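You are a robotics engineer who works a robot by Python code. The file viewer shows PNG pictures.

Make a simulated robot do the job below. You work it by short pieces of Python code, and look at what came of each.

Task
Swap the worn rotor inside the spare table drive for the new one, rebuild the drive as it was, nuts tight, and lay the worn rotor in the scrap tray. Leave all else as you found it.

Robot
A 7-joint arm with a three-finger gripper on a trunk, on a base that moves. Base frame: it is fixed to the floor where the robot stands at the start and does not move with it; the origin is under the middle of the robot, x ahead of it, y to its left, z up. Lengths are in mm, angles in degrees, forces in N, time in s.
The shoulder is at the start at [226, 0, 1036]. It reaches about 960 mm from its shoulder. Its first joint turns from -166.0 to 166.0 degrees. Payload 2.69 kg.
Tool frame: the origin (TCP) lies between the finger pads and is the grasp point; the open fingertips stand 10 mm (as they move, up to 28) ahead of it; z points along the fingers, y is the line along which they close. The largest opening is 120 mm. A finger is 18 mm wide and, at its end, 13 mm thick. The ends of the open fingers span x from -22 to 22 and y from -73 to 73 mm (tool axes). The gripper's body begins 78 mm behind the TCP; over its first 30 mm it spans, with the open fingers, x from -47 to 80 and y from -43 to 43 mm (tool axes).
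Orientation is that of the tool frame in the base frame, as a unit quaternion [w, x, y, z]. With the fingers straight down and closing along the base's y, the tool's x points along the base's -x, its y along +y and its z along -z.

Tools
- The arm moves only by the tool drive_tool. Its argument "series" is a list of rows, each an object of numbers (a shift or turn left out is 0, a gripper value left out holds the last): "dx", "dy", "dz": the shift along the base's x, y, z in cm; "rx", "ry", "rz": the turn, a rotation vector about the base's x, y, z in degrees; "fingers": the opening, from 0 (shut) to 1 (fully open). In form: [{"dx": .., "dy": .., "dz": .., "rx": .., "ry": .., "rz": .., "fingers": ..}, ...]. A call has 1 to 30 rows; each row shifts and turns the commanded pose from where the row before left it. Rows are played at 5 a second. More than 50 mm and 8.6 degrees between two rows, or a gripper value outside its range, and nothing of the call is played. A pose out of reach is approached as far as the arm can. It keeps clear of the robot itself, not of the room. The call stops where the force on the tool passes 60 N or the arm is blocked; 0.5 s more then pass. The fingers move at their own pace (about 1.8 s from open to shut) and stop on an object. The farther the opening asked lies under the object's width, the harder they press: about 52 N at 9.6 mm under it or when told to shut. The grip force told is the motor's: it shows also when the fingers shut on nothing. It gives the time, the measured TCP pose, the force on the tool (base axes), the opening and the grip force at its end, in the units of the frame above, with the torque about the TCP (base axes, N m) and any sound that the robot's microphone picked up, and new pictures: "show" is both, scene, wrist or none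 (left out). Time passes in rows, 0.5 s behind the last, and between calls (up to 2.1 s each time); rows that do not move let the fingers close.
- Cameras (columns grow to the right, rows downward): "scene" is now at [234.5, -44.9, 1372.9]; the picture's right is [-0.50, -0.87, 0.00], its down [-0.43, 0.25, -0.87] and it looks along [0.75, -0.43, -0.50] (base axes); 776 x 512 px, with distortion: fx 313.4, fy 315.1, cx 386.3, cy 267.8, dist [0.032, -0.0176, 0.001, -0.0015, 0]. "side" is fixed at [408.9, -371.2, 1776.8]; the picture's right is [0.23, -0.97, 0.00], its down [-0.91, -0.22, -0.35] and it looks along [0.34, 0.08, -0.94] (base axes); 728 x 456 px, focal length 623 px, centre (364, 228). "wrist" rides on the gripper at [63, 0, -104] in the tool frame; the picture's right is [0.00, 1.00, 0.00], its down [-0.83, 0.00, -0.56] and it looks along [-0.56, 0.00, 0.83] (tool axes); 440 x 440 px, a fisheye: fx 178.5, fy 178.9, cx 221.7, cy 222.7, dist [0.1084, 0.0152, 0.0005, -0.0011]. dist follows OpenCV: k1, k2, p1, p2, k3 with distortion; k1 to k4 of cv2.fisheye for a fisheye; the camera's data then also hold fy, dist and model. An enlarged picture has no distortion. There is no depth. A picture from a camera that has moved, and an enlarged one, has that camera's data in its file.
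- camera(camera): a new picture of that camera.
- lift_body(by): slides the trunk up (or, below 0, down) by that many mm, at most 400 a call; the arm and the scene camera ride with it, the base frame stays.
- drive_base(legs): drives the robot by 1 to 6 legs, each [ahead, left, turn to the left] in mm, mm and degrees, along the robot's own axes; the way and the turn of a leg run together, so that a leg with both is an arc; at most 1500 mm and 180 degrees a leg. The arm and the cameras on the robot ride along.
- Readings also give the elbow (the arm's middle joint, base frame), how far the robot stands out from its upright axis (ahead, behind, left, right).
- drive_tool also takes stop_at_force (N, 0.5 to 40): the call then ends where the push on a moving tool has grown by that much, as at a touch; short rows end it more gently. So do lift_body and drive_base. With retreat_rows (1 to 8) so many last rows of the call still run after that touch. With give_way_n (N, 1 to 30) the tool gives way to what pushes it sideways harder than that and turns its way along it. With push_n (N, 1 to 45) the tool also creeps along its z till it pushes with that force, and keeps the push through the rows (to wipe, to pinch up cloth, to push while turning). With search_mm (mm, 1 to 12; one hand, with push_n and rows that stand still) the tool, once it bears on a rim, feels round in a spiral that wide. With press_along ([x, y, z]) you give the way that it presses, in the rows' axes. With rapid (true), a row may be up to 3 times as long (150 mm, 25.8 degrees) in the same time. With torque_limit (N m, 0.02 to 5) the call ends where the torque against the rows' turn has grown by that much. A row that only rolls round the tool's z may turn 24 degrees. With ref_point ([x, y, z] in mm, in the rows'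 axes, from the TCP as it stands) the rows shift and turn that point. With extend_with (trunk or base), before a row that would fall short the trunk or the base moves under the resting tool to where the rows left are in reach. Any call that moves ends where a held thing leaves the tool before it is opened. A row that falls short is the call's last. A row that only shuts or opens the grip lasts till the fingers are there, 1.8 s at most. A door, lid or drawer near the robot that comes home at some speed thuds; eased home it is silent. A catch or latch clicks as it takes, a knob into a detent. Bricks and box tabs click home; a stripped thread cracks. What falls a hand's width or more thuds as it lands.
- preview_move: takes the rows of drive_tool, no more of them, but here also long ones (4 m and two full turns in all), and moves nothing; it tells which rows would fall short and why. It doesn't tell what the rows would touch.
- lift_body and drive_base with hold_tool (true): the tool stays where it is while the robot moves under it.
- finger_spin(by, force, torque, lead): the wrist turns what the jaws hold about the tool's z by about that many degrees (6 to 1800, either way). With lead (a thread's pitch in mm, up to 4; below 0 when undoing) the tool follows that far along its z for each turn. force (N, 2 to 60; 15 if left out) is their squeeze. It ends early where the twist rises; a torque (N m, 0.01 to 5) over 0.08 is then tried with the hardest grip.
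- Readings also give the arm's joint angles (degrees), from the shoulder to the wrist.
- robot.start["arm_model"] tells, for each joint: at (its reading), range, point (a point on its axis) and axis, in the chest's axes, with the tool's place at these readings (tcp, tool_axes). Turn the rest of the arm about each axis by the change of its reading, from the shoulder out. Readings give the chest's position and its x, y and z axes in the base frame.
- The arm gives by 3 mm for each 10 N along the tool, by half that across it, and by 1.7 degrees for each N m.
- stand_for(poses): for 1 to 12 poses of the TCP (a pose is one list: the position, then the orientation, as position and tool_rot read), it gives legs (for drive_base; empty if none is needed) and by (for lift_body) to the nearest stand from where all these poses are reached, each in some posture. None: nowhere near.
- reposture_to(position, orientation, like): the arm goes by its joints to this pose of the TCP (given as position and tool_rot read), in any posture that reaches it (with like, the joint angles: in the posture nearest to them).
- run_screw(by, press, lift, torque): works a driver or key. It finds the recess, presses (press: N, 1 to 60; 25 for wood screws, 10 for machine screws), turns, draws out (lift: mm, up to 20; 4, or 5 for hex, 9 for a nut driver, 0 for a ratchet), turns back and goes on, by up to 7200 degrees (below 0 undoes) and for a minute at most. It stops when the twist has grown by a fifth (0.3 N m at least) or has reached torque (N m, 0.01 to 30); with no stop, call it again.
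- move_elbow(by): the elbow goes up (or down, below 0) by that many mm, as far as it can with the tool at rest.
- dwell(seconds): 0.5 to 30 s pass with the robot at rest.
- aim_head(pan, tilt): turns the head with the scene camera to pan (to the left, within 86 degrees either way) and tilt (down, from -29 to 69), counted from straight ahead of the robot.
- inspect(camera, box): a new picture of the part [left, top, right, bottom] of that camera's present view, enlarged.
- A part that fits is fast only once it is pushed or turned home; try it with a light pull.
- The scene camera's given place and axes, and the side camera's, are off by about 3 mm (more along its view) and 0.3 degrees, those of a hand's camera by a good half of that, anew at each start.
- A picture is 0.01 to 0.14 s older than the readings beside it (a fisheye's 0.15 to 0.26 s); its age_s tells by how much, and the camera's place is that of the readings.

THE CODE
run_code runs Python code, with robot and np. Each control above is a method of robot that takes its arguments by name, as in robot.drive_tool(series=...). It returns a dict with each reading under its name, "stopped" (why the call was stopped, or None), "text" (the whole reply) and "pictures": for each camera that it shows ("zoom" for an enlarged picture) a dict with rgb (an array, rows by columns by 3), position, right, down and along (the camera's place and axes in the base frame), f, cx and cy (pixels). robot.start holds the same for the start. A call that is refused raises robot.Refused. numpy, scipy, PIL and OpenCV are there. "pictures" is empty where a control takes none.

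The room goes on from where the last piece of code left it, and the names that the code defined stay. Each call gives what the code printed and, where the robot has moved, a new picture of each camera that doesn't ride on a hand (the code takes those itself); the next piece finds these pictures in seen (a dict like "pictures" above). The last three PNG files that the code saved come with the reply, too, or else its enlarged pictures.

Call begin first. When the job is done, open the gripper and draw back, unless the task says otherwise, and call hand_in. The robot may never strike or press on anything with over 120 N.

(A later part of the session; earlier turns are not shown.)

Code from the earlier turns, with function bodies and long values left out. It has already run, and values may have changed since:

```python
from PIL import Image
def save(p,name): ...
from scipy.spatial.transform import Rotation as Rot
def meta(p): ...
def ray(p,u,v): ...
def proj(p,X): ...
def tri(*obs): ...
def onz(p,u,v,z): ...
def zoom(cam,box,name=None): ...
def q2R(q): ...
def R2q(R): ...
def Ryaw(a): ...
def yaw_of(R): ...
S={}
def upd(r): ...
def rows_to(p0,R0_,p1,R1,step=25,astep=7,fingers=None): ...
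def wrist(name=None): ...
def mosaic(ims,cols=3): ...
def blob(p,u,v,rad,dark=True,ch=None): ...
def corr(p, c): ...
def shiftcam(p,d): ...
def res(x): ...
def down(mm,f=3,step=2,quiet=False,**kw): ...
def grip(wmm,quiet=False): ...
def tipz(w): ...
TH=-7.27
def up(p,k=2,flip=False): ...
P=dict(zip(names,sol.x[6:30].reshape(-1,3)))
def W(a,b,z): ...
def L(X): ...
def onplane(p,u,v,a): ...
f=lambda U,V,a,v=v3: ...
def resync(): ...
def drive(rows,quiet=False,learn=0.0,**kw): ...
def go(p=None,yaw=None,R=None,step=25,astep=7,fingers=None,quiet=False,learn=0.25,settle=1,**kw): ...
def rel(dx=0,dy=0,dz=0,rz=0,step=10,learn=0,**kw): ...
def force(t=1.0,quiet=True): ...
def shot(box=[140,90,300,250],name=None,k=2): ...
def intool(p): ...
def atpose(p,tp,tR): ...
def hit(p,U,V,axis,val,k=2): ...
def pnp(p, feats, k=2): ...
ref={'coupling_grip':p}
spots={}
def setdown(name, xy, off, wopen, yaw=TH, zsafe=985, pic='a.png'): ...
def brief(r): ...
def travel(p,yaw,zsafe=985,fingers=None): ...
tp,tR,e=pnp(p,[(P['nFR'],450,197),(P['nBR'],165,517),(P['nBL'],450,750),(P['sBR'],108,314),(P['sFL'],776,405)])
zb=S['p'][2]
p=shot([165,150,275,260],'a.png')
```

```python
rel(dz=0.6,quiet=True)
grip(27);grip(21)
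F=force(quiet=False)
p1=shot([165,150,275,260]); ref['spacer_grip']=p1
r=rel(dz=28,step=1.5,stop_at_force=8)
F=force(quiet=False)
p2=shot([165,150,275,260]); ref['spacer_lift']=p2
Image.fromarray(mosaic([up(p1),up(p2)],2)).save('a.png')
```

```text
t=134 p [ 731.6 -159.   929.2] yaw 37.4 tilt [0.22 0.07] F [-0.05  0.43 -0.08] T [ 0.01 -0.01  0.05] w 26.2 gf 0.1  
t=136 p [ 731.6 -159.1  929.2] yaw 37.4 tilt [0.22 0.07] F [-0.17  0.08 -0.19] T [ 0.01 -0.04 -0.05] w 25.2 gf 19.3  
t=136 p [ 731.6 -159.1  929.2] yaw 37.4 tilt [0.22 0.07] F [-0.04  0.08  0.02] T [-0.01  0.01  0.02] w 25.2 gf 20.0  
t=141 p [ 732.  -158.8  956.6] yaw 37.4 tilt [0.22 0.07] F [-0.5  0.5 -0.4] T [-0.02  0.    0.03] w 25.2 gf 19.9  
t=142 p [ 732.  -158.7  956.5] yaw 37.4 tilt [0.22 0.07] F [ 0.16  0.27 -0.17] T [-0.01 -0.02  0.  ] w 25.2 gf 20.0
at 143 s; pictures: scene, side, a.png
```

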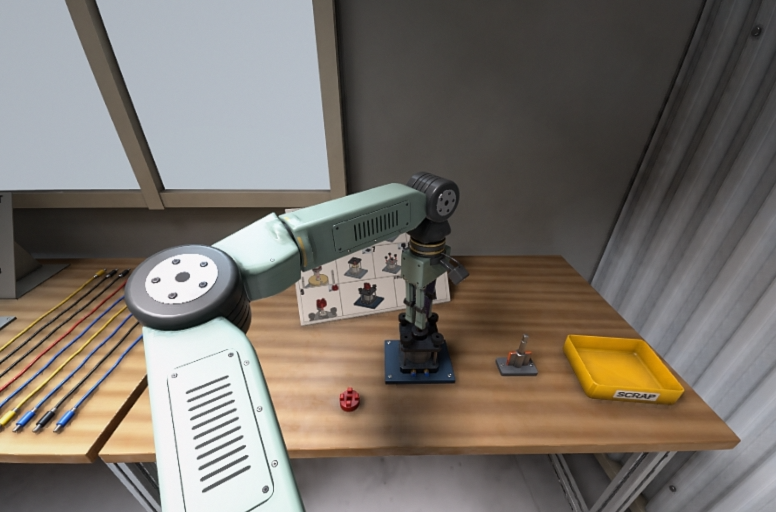

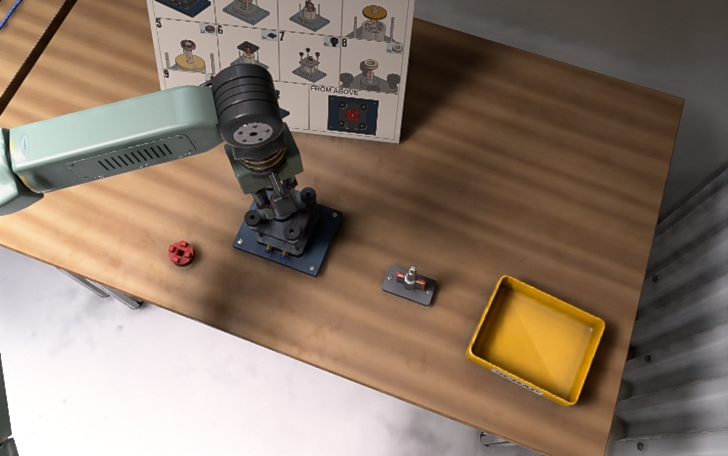

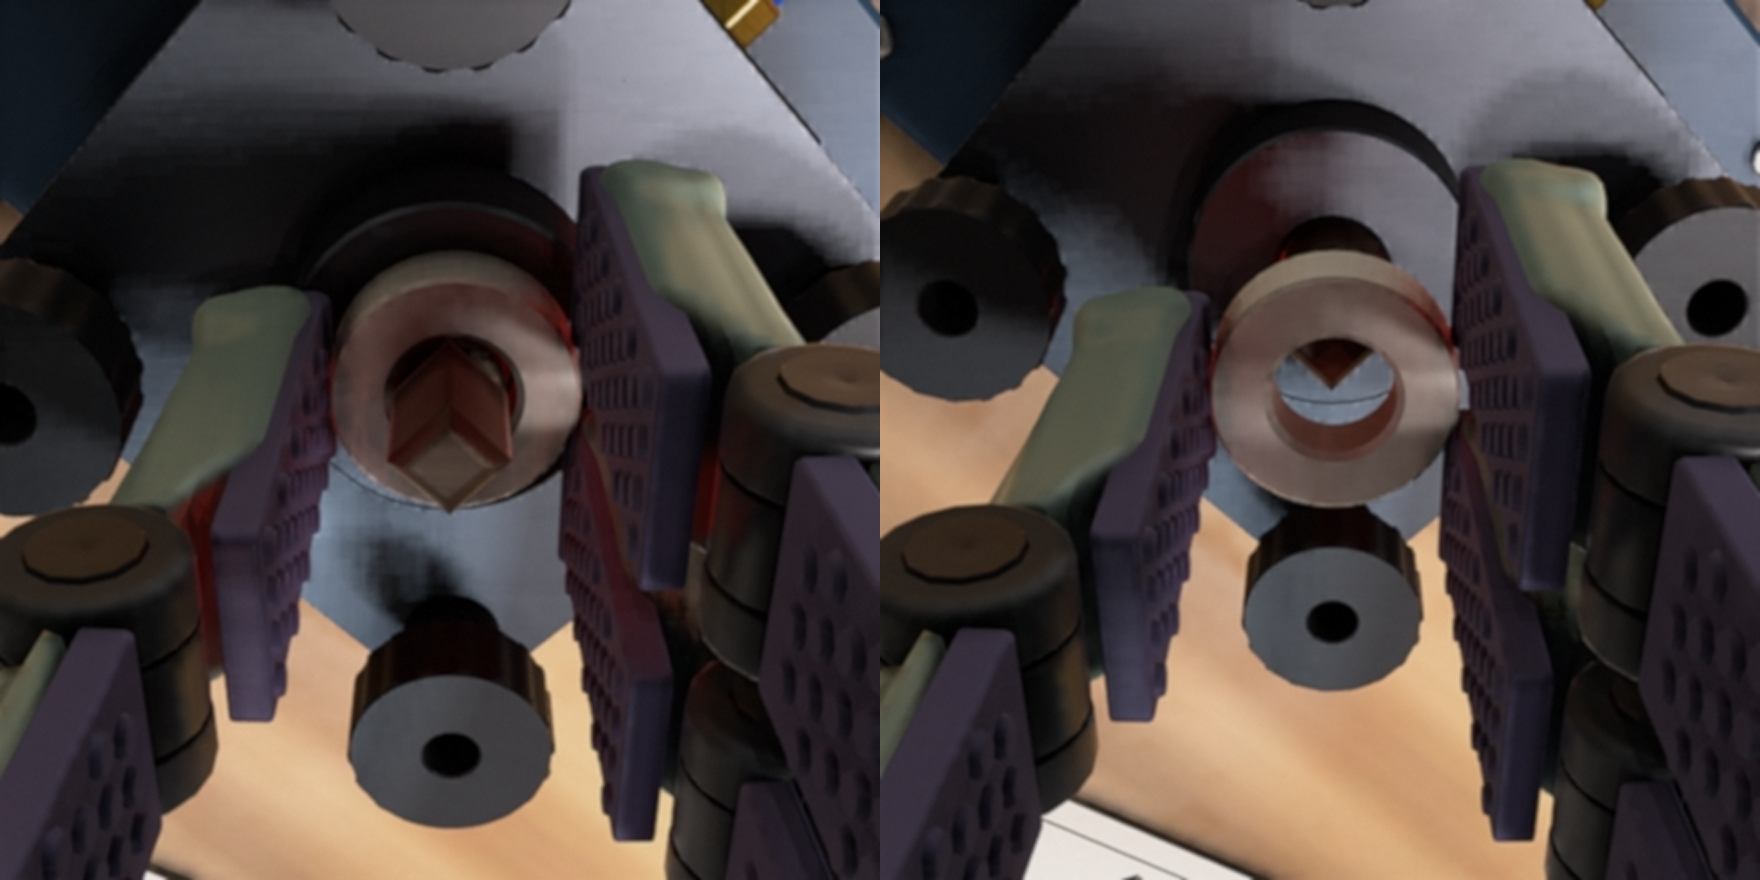

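```python
setdown('spacer',(720,0),30,33)
travel(W(0,0,965),TH,fingers=60/120)
p=shot([150,110,290,250],'b.png'); ref['plate_with_nuts']=p
```

```text
t=152 p [720.3  -0.8 829.7] yaw -6.9 tilt [0.02 0.34] F [ 0.  -0.7  0.1] T [0.01 0.01 0.  ] w 25.2 gf 20.0 STOP:stopped in row 13: the force on the tool changed by as much as was ask 
t=152 p [720.3  -0.8 829.7] yaw -6.9 tilt [0.02 0.34] F [-0.04 -0.26 -0.15] T [ 0.   -0.03 -0.02] w 25.2 gf 20.0  
t=154 p [720.4  -0.8 829.7] yaw -7.1 tilt [0.02 0.34] F [-0.19  0.24  0.14] T [ 0.01 -0.01 -0.02] w 33.1 gf 0.1  
t=161 p [ 730.4 -158.5  965.3] yaw -7.6 tilt [-0.13 -0.22] F [ 0.7  0.3 -1.2] T [ 0.    0.01 -0.03] w 60.5 gf 0.0
at 162 s; pictures: scene, side, a.png, b.png
```

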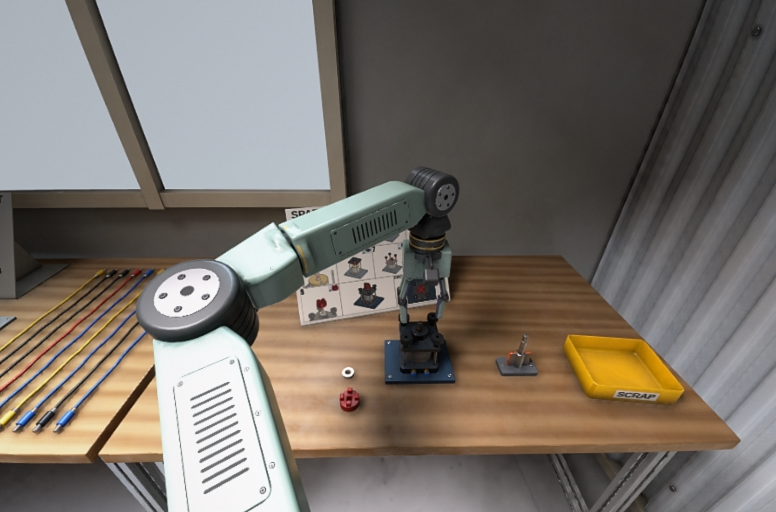

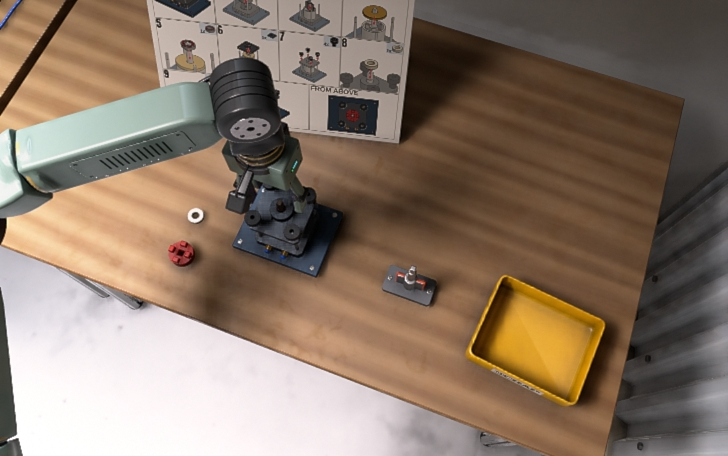

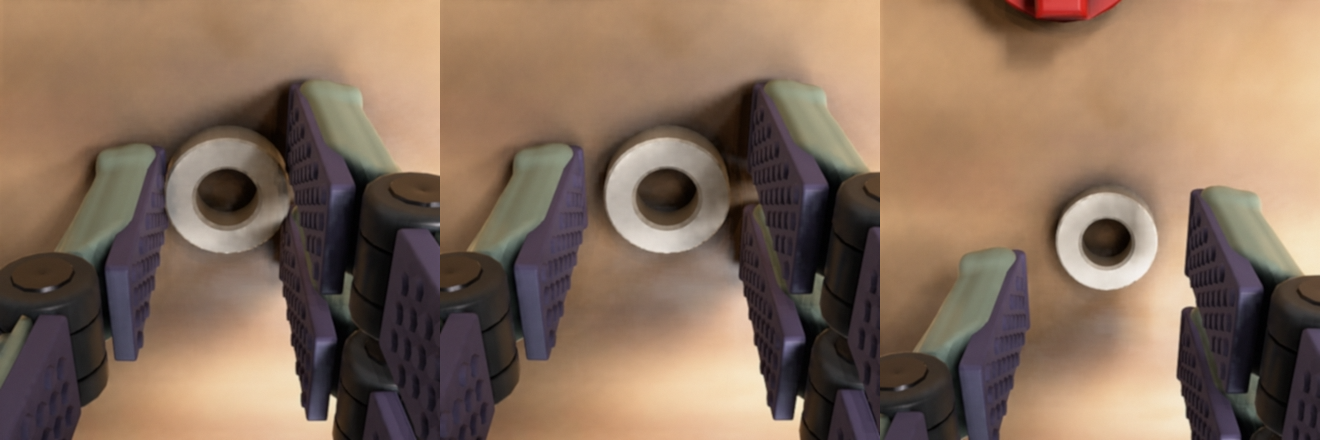

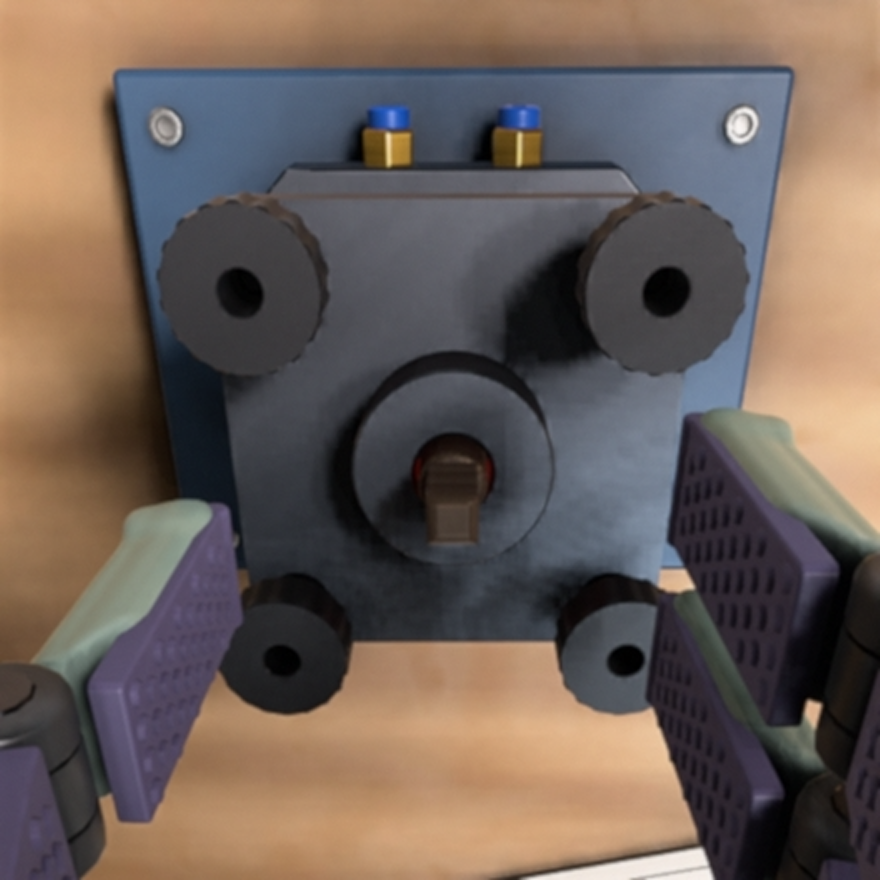

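```python
NUT={'FR':W(-32.05,-32.05,0)[:2],'FL':W(-32.05,32.05,0)[:2],'BL':W(32.05,32.05,0)[:2],'BR':W(32.05,-32.05,0)[:2]}
print(NUT)
n=NUT['FR']
go([*n,955],yaw=TH,fingers=34/120,step=10)
go([*n,929.8],step=3,stop_at_force=4,learn=0)
p0=shot([165,150,275,260])
grip(26);grip(20);grip(0)
p1=shot([165,150,275,260]); ref['nut_grip']=p1
Image.fromarray(mosaic([up(p0),up(p1)],2)).save('a.png')
for i in range(8):
    r=rel(rz=2,settle=2)
```

```text
{'FR': array([ 695.81, -186.45]), 'FL': array([ 703.92, -122.86]), 'BL': array([ 767.5 , -130.97]), 'BR': array([ 759.39, -194.56])}
t=164 p [ 695.7 -186.6  954.8] yaw -7.6 tilt [-0.13 -0.22] F [0.6 0.2 0.1] T [0.04 0.03 0.01] w 34.3 gf 0.0  
t=166 p [ 694.7 -186.4  930.7] yaw -7.6 tilt [-0.13 -0.22] F [ 0.1 -0.3 -0.2] T [0.   0.   0.01] w 34.3 gf 0.1  
t=167 p [ 694.6 -186.4  930.9] yaw -7.7 tilt [ 0.44 -0.26] F [-0.36 -0.48  0.26] T [ 0.01 -0.01  0.01] w 26.6 gf 0.3  
t=168 p [ 694.6 -186.3  930.8] yaw -7.7 tilt [ 0.45 -0.14] F [-0.13  0.01 -0.01] T [-0.02 -0.02  0.  ] w 24.1 gf 15.9  
t=170 p [ 694.6 -186.3  930.8] yaw -7.1 tilt [ 0.44 -0.26] F [ 0.1  -0.09  0.32] T [ 0.05  0.   -0.04] w 23.8 gf 49.2  
t=171 p [ 694.6 -186.4  930.8] yaw -5.6 tilt [ 0.23 -0.01] F [0.21 0.25 0.33] T [-0.08  0.01 -0.09] w 23.8 gf 49.0  
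t=172 p [ 694.7 -186.4  930.8] yaw -3.6 tilt [ 0.34 -0.01] F [-0.31 -0.09 -0.31] T [ 0.   -0.02 -0.05] w 23.8 gf 49.1  
t=172 p [ 694.7 -186.4  930.8] yaw -1.6 tilt [0.35 0.11] F [ 0.29 -0.4   0.19] T [ 0.03 -0.02 -0.04] w 23.8 gf 48.6  
t=173 p [ 694.7 -186.4  930.8] yaw 0.5 tilt [0.23 0.12] F [-0.18  0.06 -0.24] T [-0.07  0.05  0.01] w 23.8 gf 48.6  
t=174 p [ 694.8 -186.5  930.8] yaw 2.2 tilt [0.23 0.12] F [ 0.17 -0.32  0.32] T [ 0.02  0.01 -0.04] w 23.8 gf 48.4  
t=174 p [ 694.8 -186.5  930.8] yaw 4.4 tilt [0.11 0.  ] F [-0.36 -0.39 -0.27] T [ 0.03  0.05 -0.07] w 23.8 gf 48.9  
t=175 p [ 694.8 -186.5  930.8] yaw 6.3 tilt [0.11 0.12] F [ 0.18 -0.02  0.1 ] T [-0.07 -0.01 -0.05] w 23.8 gf 48.4  
t=176 p [ 694.8 -186.5  930.8] yaw 8.3 tilt [0.22 0.13] F [ 3.21 -0.72  0.79] T [-0.03  0.   -0.04] w 23.8 gf 48.6
at 176 s; pictures: scene, side, a.png
```

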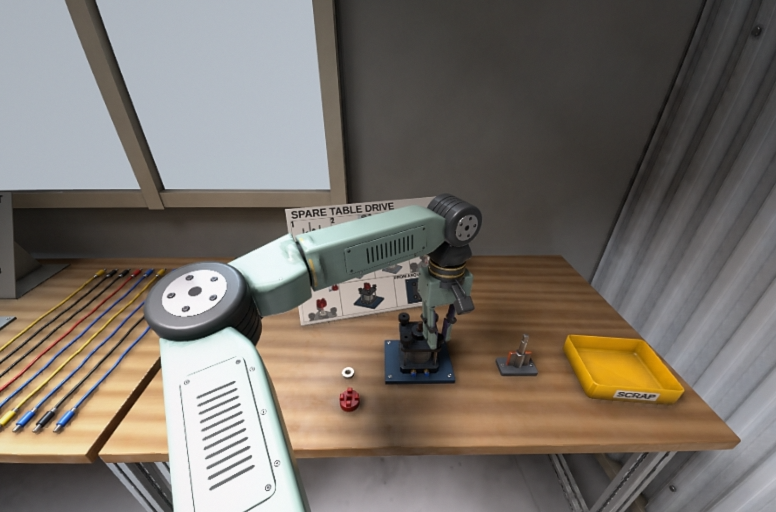

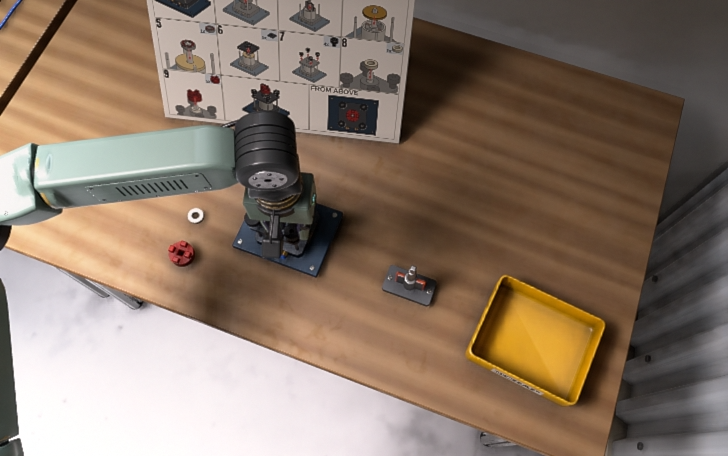

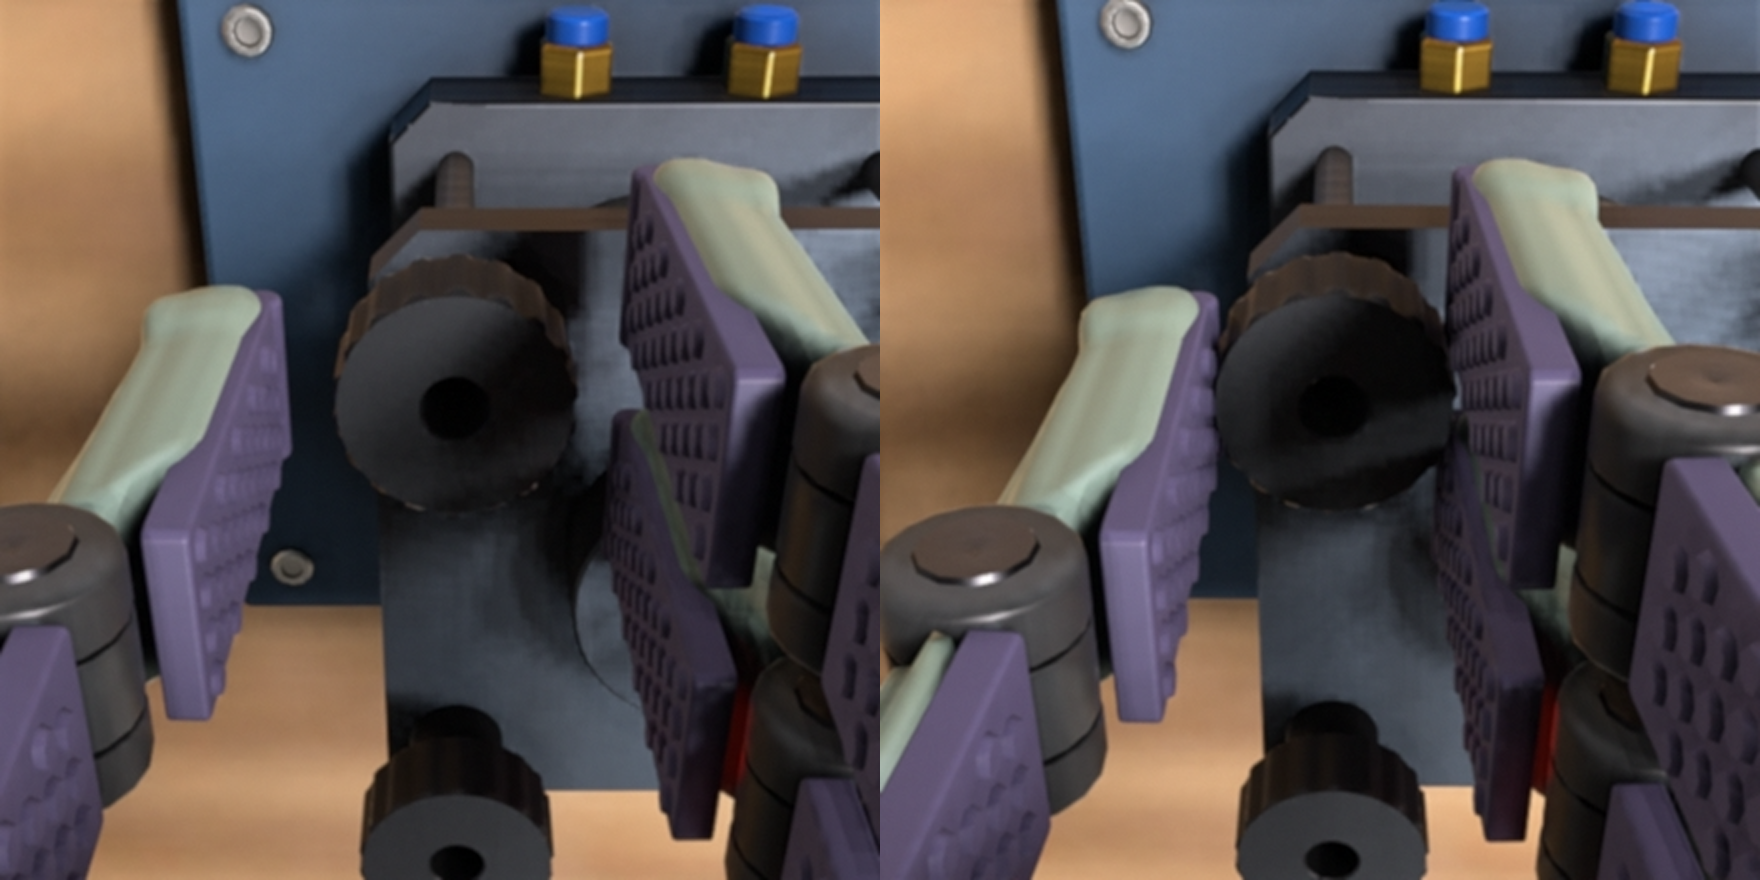

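```python
for i in range(4):
    r=rel(rz=6,dz=6/360,settle=2)
r=upd(robot.finger_spin(by=-360,force=20,lead=-1.0,torque=0.3)); resync(); print(r['text'])
p1=shot([165,150,275,260],'a.png')
zoom('scene',[395,300,465,370],'b.png')
```

```text
t=177 p [ 694.9 -186.5  930.8] yaw 14.8 tilt [0.21 0.14] F [ 0.67 -0.02 -0.21] T [ 0.01 -0.01  0.01] w 23.8 gf 48.6  
t=177 p [ 694.9 -186.6  930.9] yaw 20.4 tilt [0.19 0.27] F [ 0.05 -0.2   0.53] T [ 0.    0.02 -0.06] w 23.8 gf 48.3  
t=178 p [ 695.  -186.6  930.9] yaw 26.6 tilt [0.26 0.41] F [ 3.35 -0.45  0.48] T [ 0.06  0.   -0.06] w 23.8 gf 49.2  
t=179 p [ 695.  -186.5  930.9] yaw 32.4 tilt [0.19 0.17] F [ 2.63 -0.55  0.86] T [ 0.03  0.02 -0.06] w 23.8 gf 48.5  
time: 200.0
position: [695.9, -184.8, 930.4]
tool_rot: [0.001, 0.96, 0.279, 0.001]
contact_force: [0.5, 0.8, -0.6]
mean force: [-0.03, 0.04, -0.01]
wrist_torque: [-0.01, 0.01, -0.02]
grip_width: 35.4
grasp_force: 0.0
joint angles: [-30.1, 117.3, 93.9, 98.9, 63.5, 82.4, -98.5]
elbow: [522.6, 130.1, 1196.8]
trunk travel left (down, up): [-611.0, 3.0]
robot x, y, heading: [-0.4, -2.0, -0.3]
stands out: [776.0, 306.0, 306.0, 306.0]
chest position: [126.0, -0.0, 1035.0]
chest axes: [[1.0, 0.0, 0.0], [0.0, 1.0, 0.0], [0.0, 0.0, 1.0]]
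head pan, tilt: [-8.0, 32.1]
fingers rolled: -360.0
strokes: 3
at 201 s; pictures: scene, side, a.png, b.png
```

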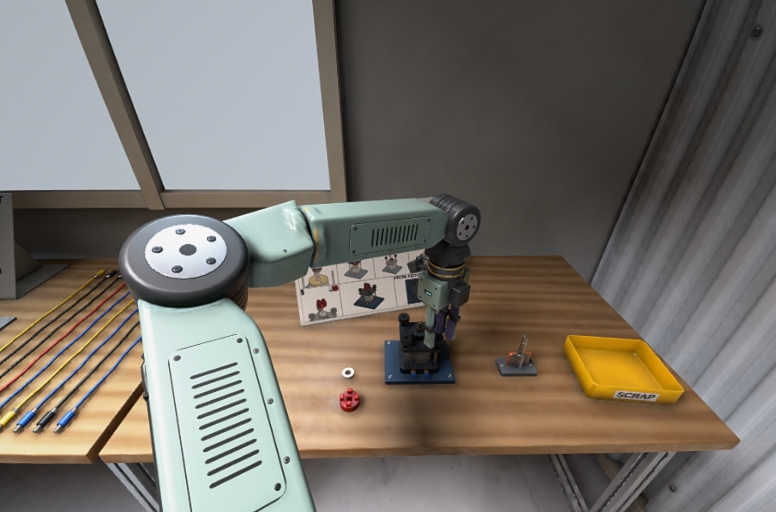

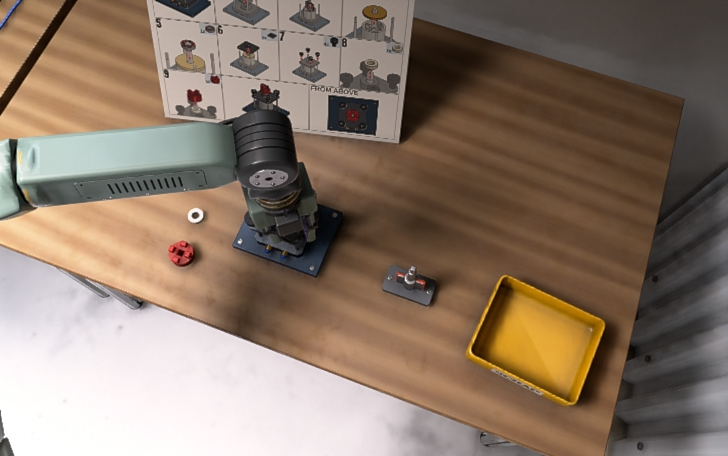

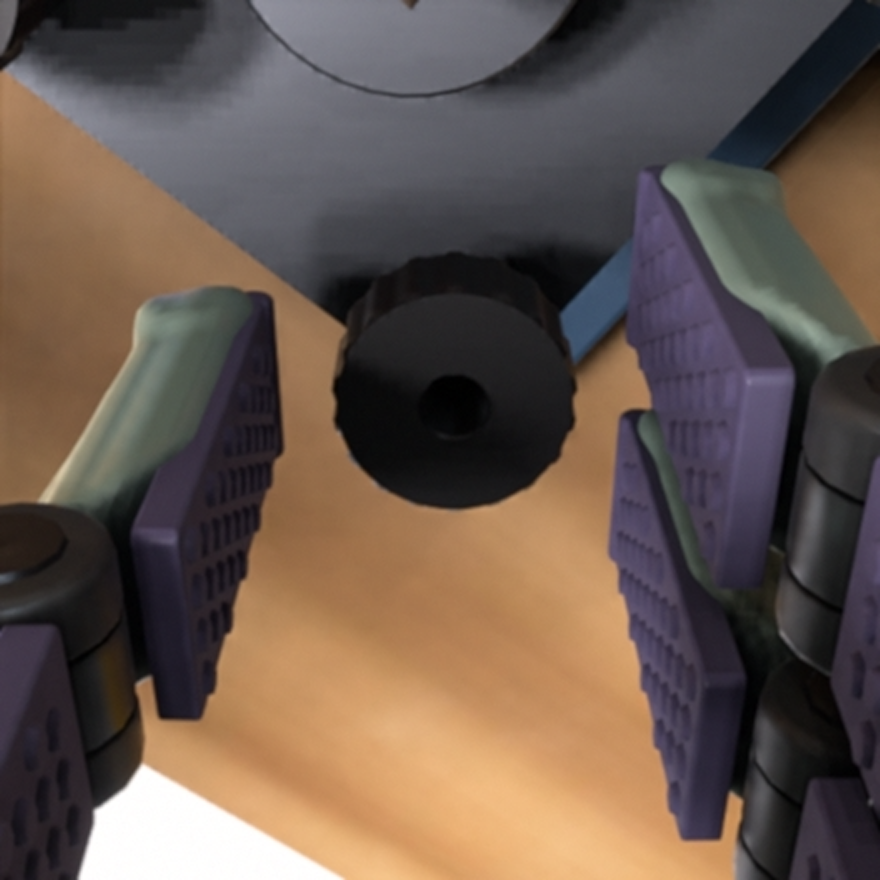

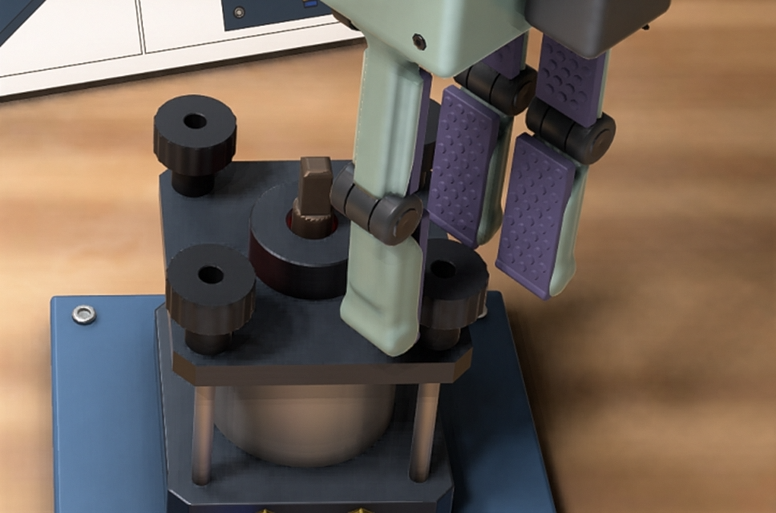

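```python
def spin(by,force_=20,lead=-1.0,torque=0.3):
    cp=S['cp'].copy()
    kw=dict(by=by,force=force_,lead=lead)
    if torque: kw['torque']=torque
    r=upd(robot.finger_spin(**kw)); resync()
    if np.linalg.norm(cp[:2]-S['p'][:2])<2: S['cp'][:2]=cp[:2]
    S['cR']=Ryaw(yaw_of(S['R']))
    brief(r); print('   ',r['text'].split('head pan, tilt')[1].split('\n',1)[1].replace('\n',' | '), 'j7',r['joint angles'][6])
    return r
S['cp'][:2]=NUT['FR']
r=spin(-1080)
p1=shot([165,150,275,260],'a.png')
zoom('scene',[395,300,465,370],'b.png')
```

```text
t=266 p [ 696.  -186.   934.3] yaw -97.1 tilt [-0.87  0.3 ] F [ 0.14  0.07 -0.11] T [ 0.   -0.03 -0.03] w 36.9 gf 0.0  {'fingers rolled': -950.0, 'strokes': 6}
    fingers rolled: -950.0 | strokes: 6 j7 -145.6
at 267 s; pictures: scene, side, a.png, b.png
```

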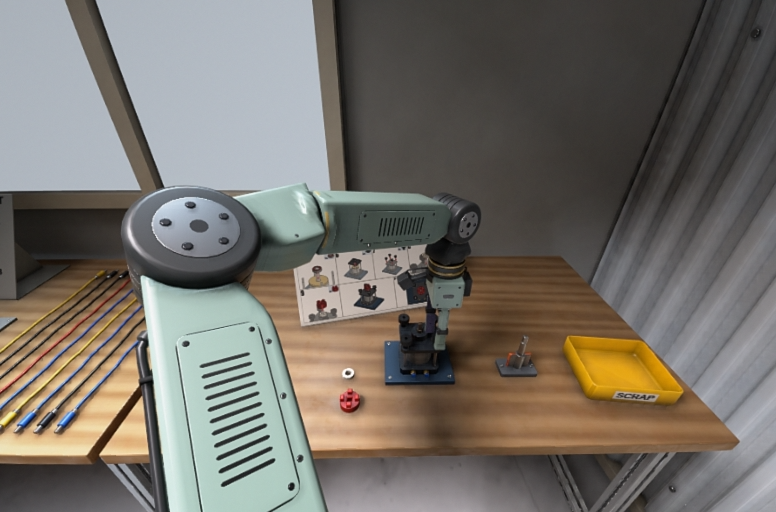

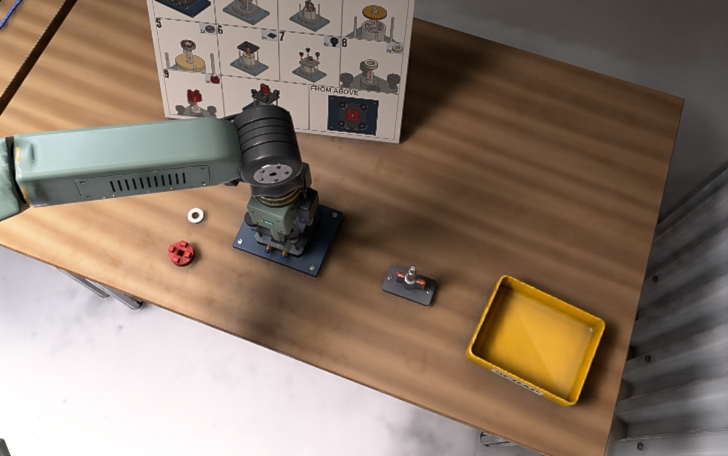

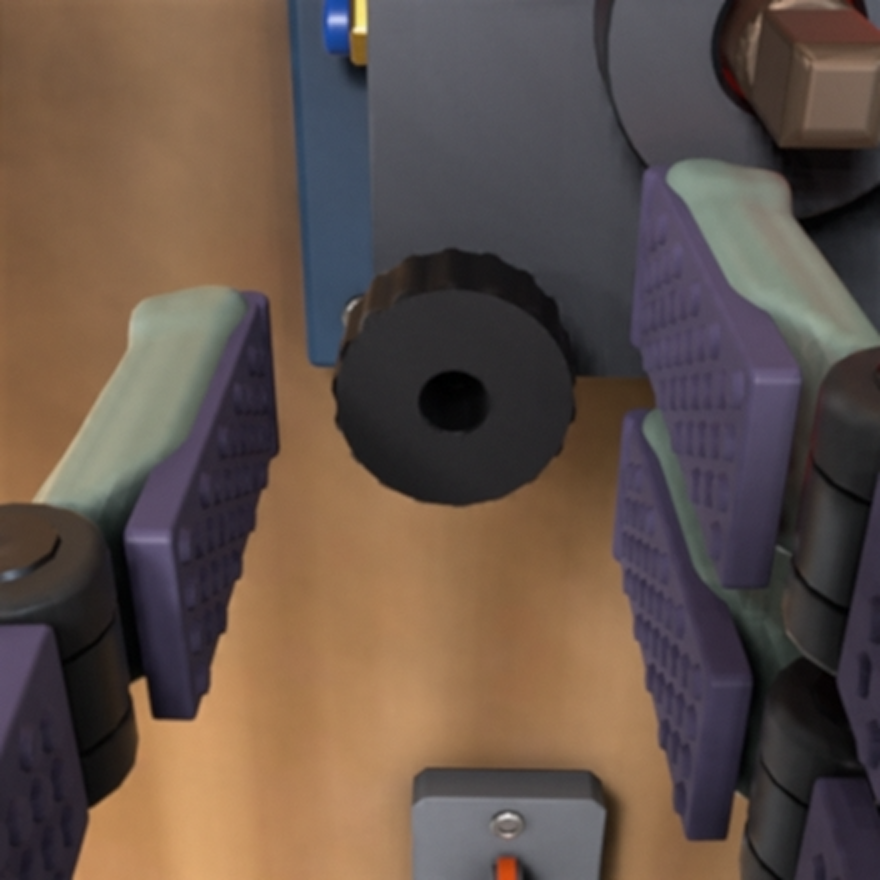

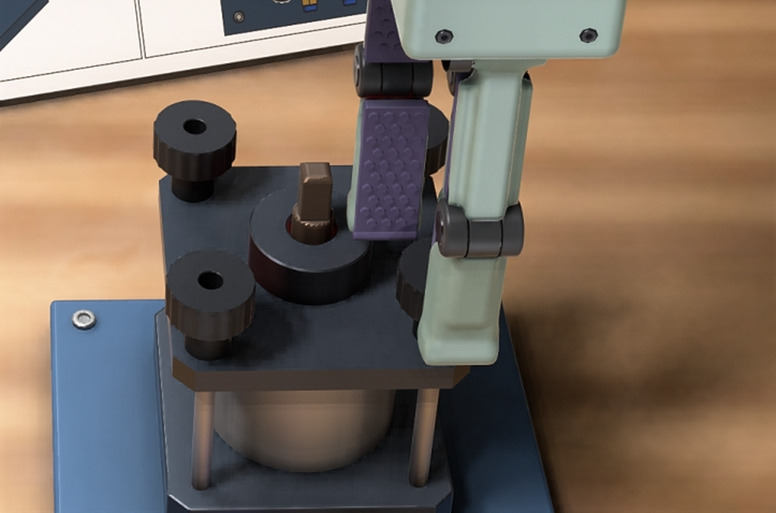

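```python
def cur_yaw():
    y=yaw_of(S['cR']); g=120-S['r']['joint angles'][6]
    return y+360*round((g-y)/360)
def go(p=None,yaw=None,R=None,step=25,astep=7,fingers=None,quiet=False,learn=0.25,settle=1,**kw):
    p=S['cp'].copy() if p is None else np.array(p,float)
    if yaw is not None and abs(yaw-cur_yaw())>150:
        dy=yaw-cur_yaw(); part=dy-np.sign(dy)*100
        n=int(np.ceil(abs(part)/14))
        r=drive([dict(rz=part/n)]*n,quiet=True)
        if r['stopped']: return r
    if R is None: R=S['cR'] if yaw is None else Ryaw(yaw)
    rows=rows_to(S['cp'],S['cR'],p,R,step,astep,fingers)+[dict(dx=0.)]*settle
    return drive(rows,quiet=quiet,learn=learn,**kw)
r=spin(-1080)
p1=shot([165,150,275,260],'a.png')
zoom('scene',[395,300,465,370],'b.png')
```

```text
t=282 p [ 696.  -187.3  939.2] yaw -97.0 tilt [-1.04  0.31] F [ 0.1  0.3 -0.3] T [-0.01 -0.01 -0.02] w 24.1 gf 51.5 STOP:it has come off its thread and is still held {'fingers rolled': -180.0, 'strokes': 2}
    fingers rolled: -180.0 | strokes: 2 | stopped: it has come off its thread and is still held j7 -147.9
at 283 s; pictures: scene, side, a.png, b.png
```

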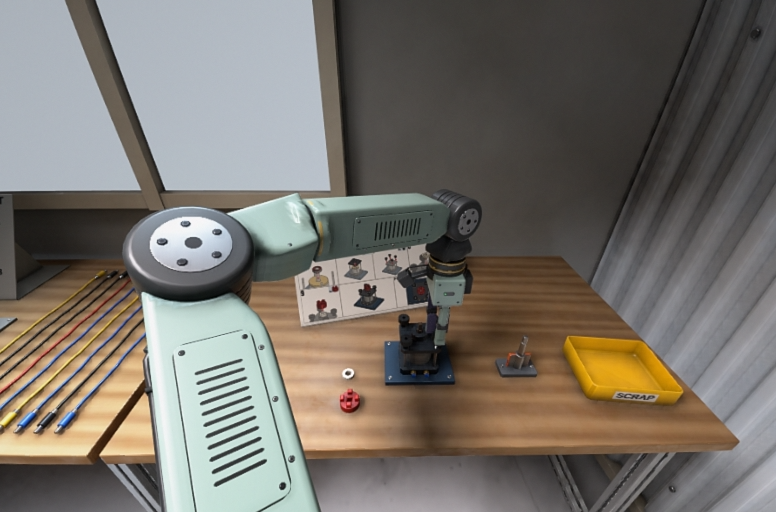

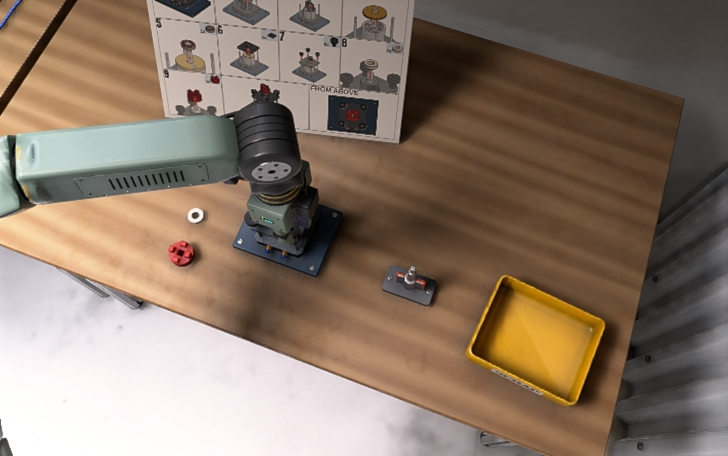

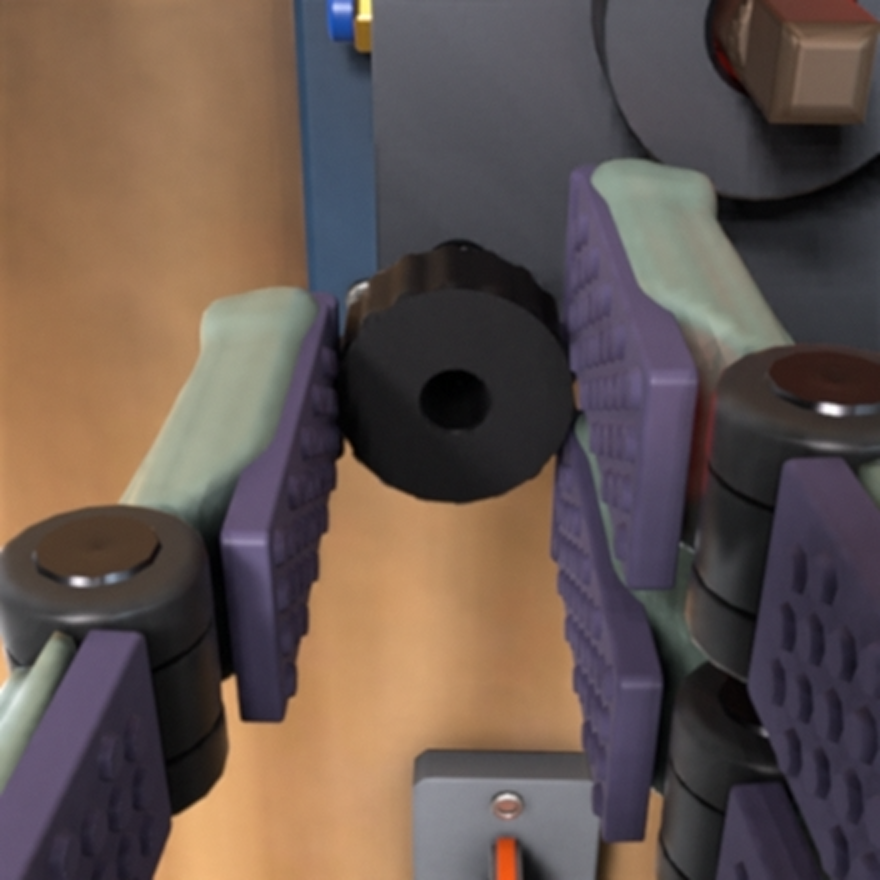

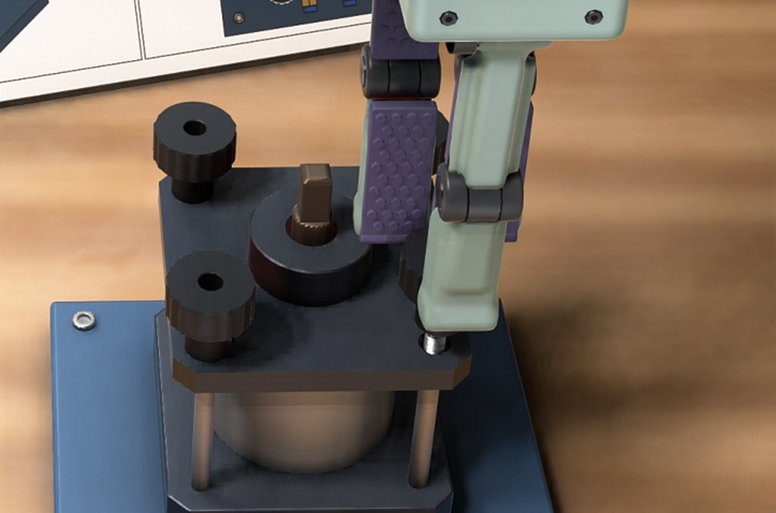

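```python
r=rel(dz=12,step=2,stop_at_force=6)
go([*NUT['FR'],990],step=12,quiet=True,learn=0)
go(yaw=TH); print(S['r']['joint angles'])
setdown('nFR',(720,80),46.5,34)
zoom('scene',[385,295,455,365],'b.png')
```

```text
t=284 p [ 696.5 -187.3  951.3] yaw -97.0 tilt [-1.04  0.31] F [-0.2 -0.2  0. ] T [-0.01  0.02  0.  ] w 24.1 gf 51.8  
t=292 p [ 697.2 -186.6  991.3] yaw -7.1 tilt [-0.41 -1.01] F [ 0.7  0.6 -0.8] T [-0.02 -0.02 -0.03] w 24.1 gf 52.0  
[-28.5, 105.5, 76.0, 94.6, 72.4, 101.4, 117.2]
t=302 p [718.7  79.7 845.9] yaw -7.1 tilt [-0.15 -0.56] F [-0.4  1.8  0.8] T [-0.02 -0.01 -0.03] w 24.1 gf 51.8 STOP:stopped in row 14: the force on the tool changed by as much as was ask 
t=303 p [718.7  79.7 845.9] yaw -7.0 tilt [-0.15 -0.56] F [-0.62  0.27  0.49] T [ 0.01 -0.03  0.  ] w 24.1 gf 51.3  
t=304 p [718.7  79.7 845.9] yaw -7.1 tilt [-0.15 -0.56] F [0.01 0.01 0.11] T [-0.01  0.01 -0.01] w 33.6 gf 0.2
at 307 s; pictures: scene, side, a.png, b.png
```

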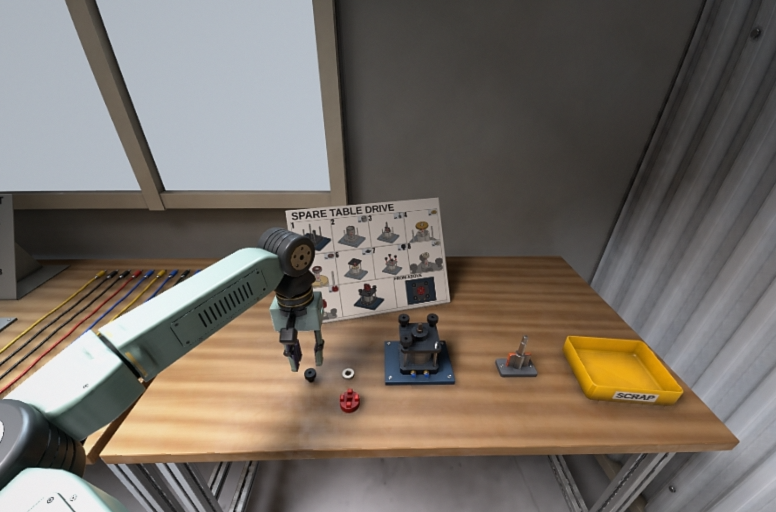

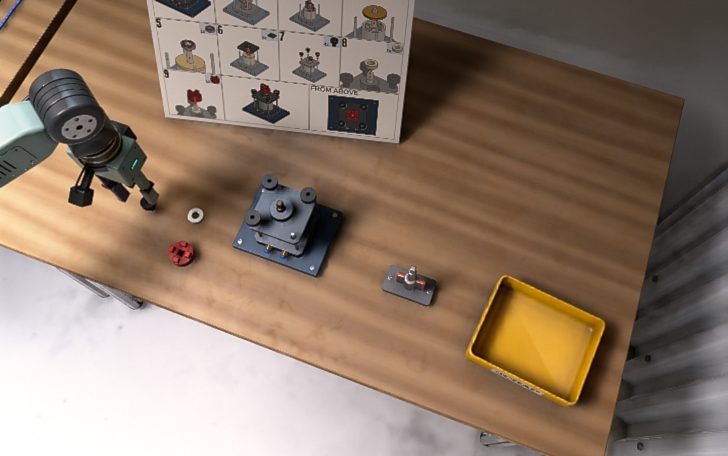

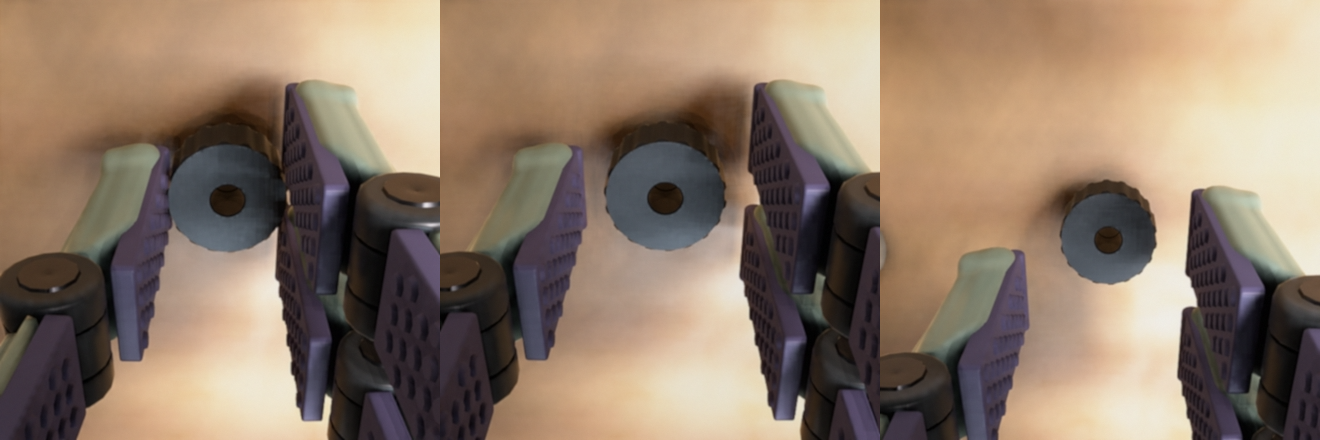

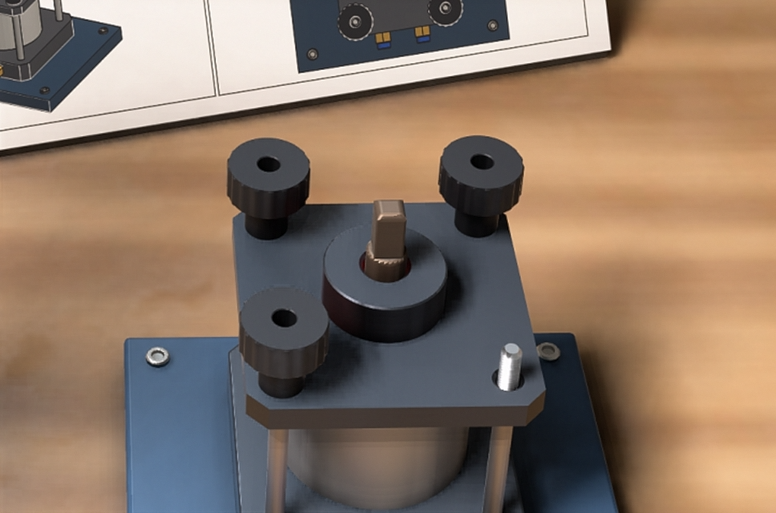

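```python
def drive(rows,quiet=False,learn=0.0,**kw):
    r=None
    for i in range(0,len(rows),30):
        part=rows[i:i+30]
        r=upd(robot.drive_tool(series=part,**kw))
        if r['stopped'] or any(k in kw for k in ('push_n','give_way_n')):
            resync()
            if r['stopped']: break
        else:
            for row in part:
                S['cp']=S['cp']+10*np.array([row.get('dx',0),row.get('dy',0),row.get('dz',0)])
                S['cR']=Rot.from_rotvec([row.get('rx',0),row.get('ry',0),row.get('rz',0)],degrees=True)*S['cR']
    if learn and not r['stopped']:
        S['cp']=S['cp']+learn*(S['p']-S['cp'])
        S['cR']=Rot.from_rotvec(0.5*(S['R']*S['cR'].inv()).as_rotvec())*S['cR']
    if not quiet or r['stopped']: brief(r)
    return r
def spin(by,force_=20,lead=-1.0,torque=0.3):
    cp=S['cp'].copy()
    kw=dict(by=by,force=force_,lead=lead)
    if torque: kw['torque']=torque
    r=upd(robot.finger_spin(**kw)); resync()
    if np.linalg.norm(cp[:2]-S['p'][:2])<2: S['cp'][:2]=(cp[:2]+S['p'][:2])/2
    brief(r); print('    j7',r['joint angles'][6],r['stopped'])
    return r
def ft(n=5):
    Fs=[];Ts=[]
    for i in range(n):
        r=upd(robot.dwell(seconds=0.5)); Fs.append(r['mean force']); Ts.append(r['wrist_torque'])
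    return np.mean(Fs,0),np.mean(Ts,0)
def at_nut(k,z=929.8):
    n=NUT[k]
    travel([*n,950],TH,fingers=34/120)
    go([*n,946],yaw=TH,quiet=True)
    r=go([*n,z],yaw=TH,step=3,stop_at_force=4,learn=0)
    return r
at_nut('BL')
grip(26,True);grip(20,True);grip(0)
p1=shot([165,150,275,260],'a.png')
print(ft())
for d in [0.5,0.5,0.5,0.5,1,2,5,10,20,20]:
    r=rel(rz=d,dz=d/360,quiet=True); F,T=ft(6); print('%.1f'%yaw_of(S['R']),F,np.round(T,3).tolist())
```

```text
t=312 p [ 768.3 -131.9  949.6] yaw -7.2 tilt [-0.12 -0.11] F [-0.3 -0.6 -1.1] T [ 0.01 -0.02  0.01] w 33.6 gf 0.1  
t=315 p [ 766.7 -130.3  930. ] yaw -7.2 tilt [-0.09  0.35] F [ 0.9  0.1 -0.1] T [-0.01 -0.03 -0.01] w 33.6 gf 0.1  
t=318 p [ 766.7 -130.3  930. ] yaw -7.5 tilt [0. 0.] F [ 0.22  0.13 -0.25] T [ 0.08  0.   -0.03] w 23.8 gf 49.0  
(array([0.3 , 0.1 , 0.15]), array([ 0.13,  0.  , -0.03]))
-6.9 [ 0.06  0.02 -0.03] [0.003, -0.008, -0.012]
-6.4 [0.37 3.02 0.  ] [-0.06, 0.047, -0.015]
-5.7 [0.08 2.85 0.11] [-0.033, -0.008, -0.012]
-5.3 [0.07 2.83 0.03] [-0.033, -0.012, -0.018]
-4.2 [0.27 2.93 0.01] [-0.052, -0.037, -0.043]
-2.2 [ 0.43  2.49 -0.  ] [0.005, -0.028, -0.022]
2.6 [0.83 2.68 0.19] [-0.032, -0.043, -0.033]
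12.7 [0.62 0.6  2.66] [0.027, -0.007, -0.018]
32.6 [0.59 2.55 0.2 ] [-0.01, -0.052, 0.0]
52.5 [-0.03  0.35 -0.05] [0.018, -0.008, 0.028]
at 358 s; pictures: scene, side, a.png
```

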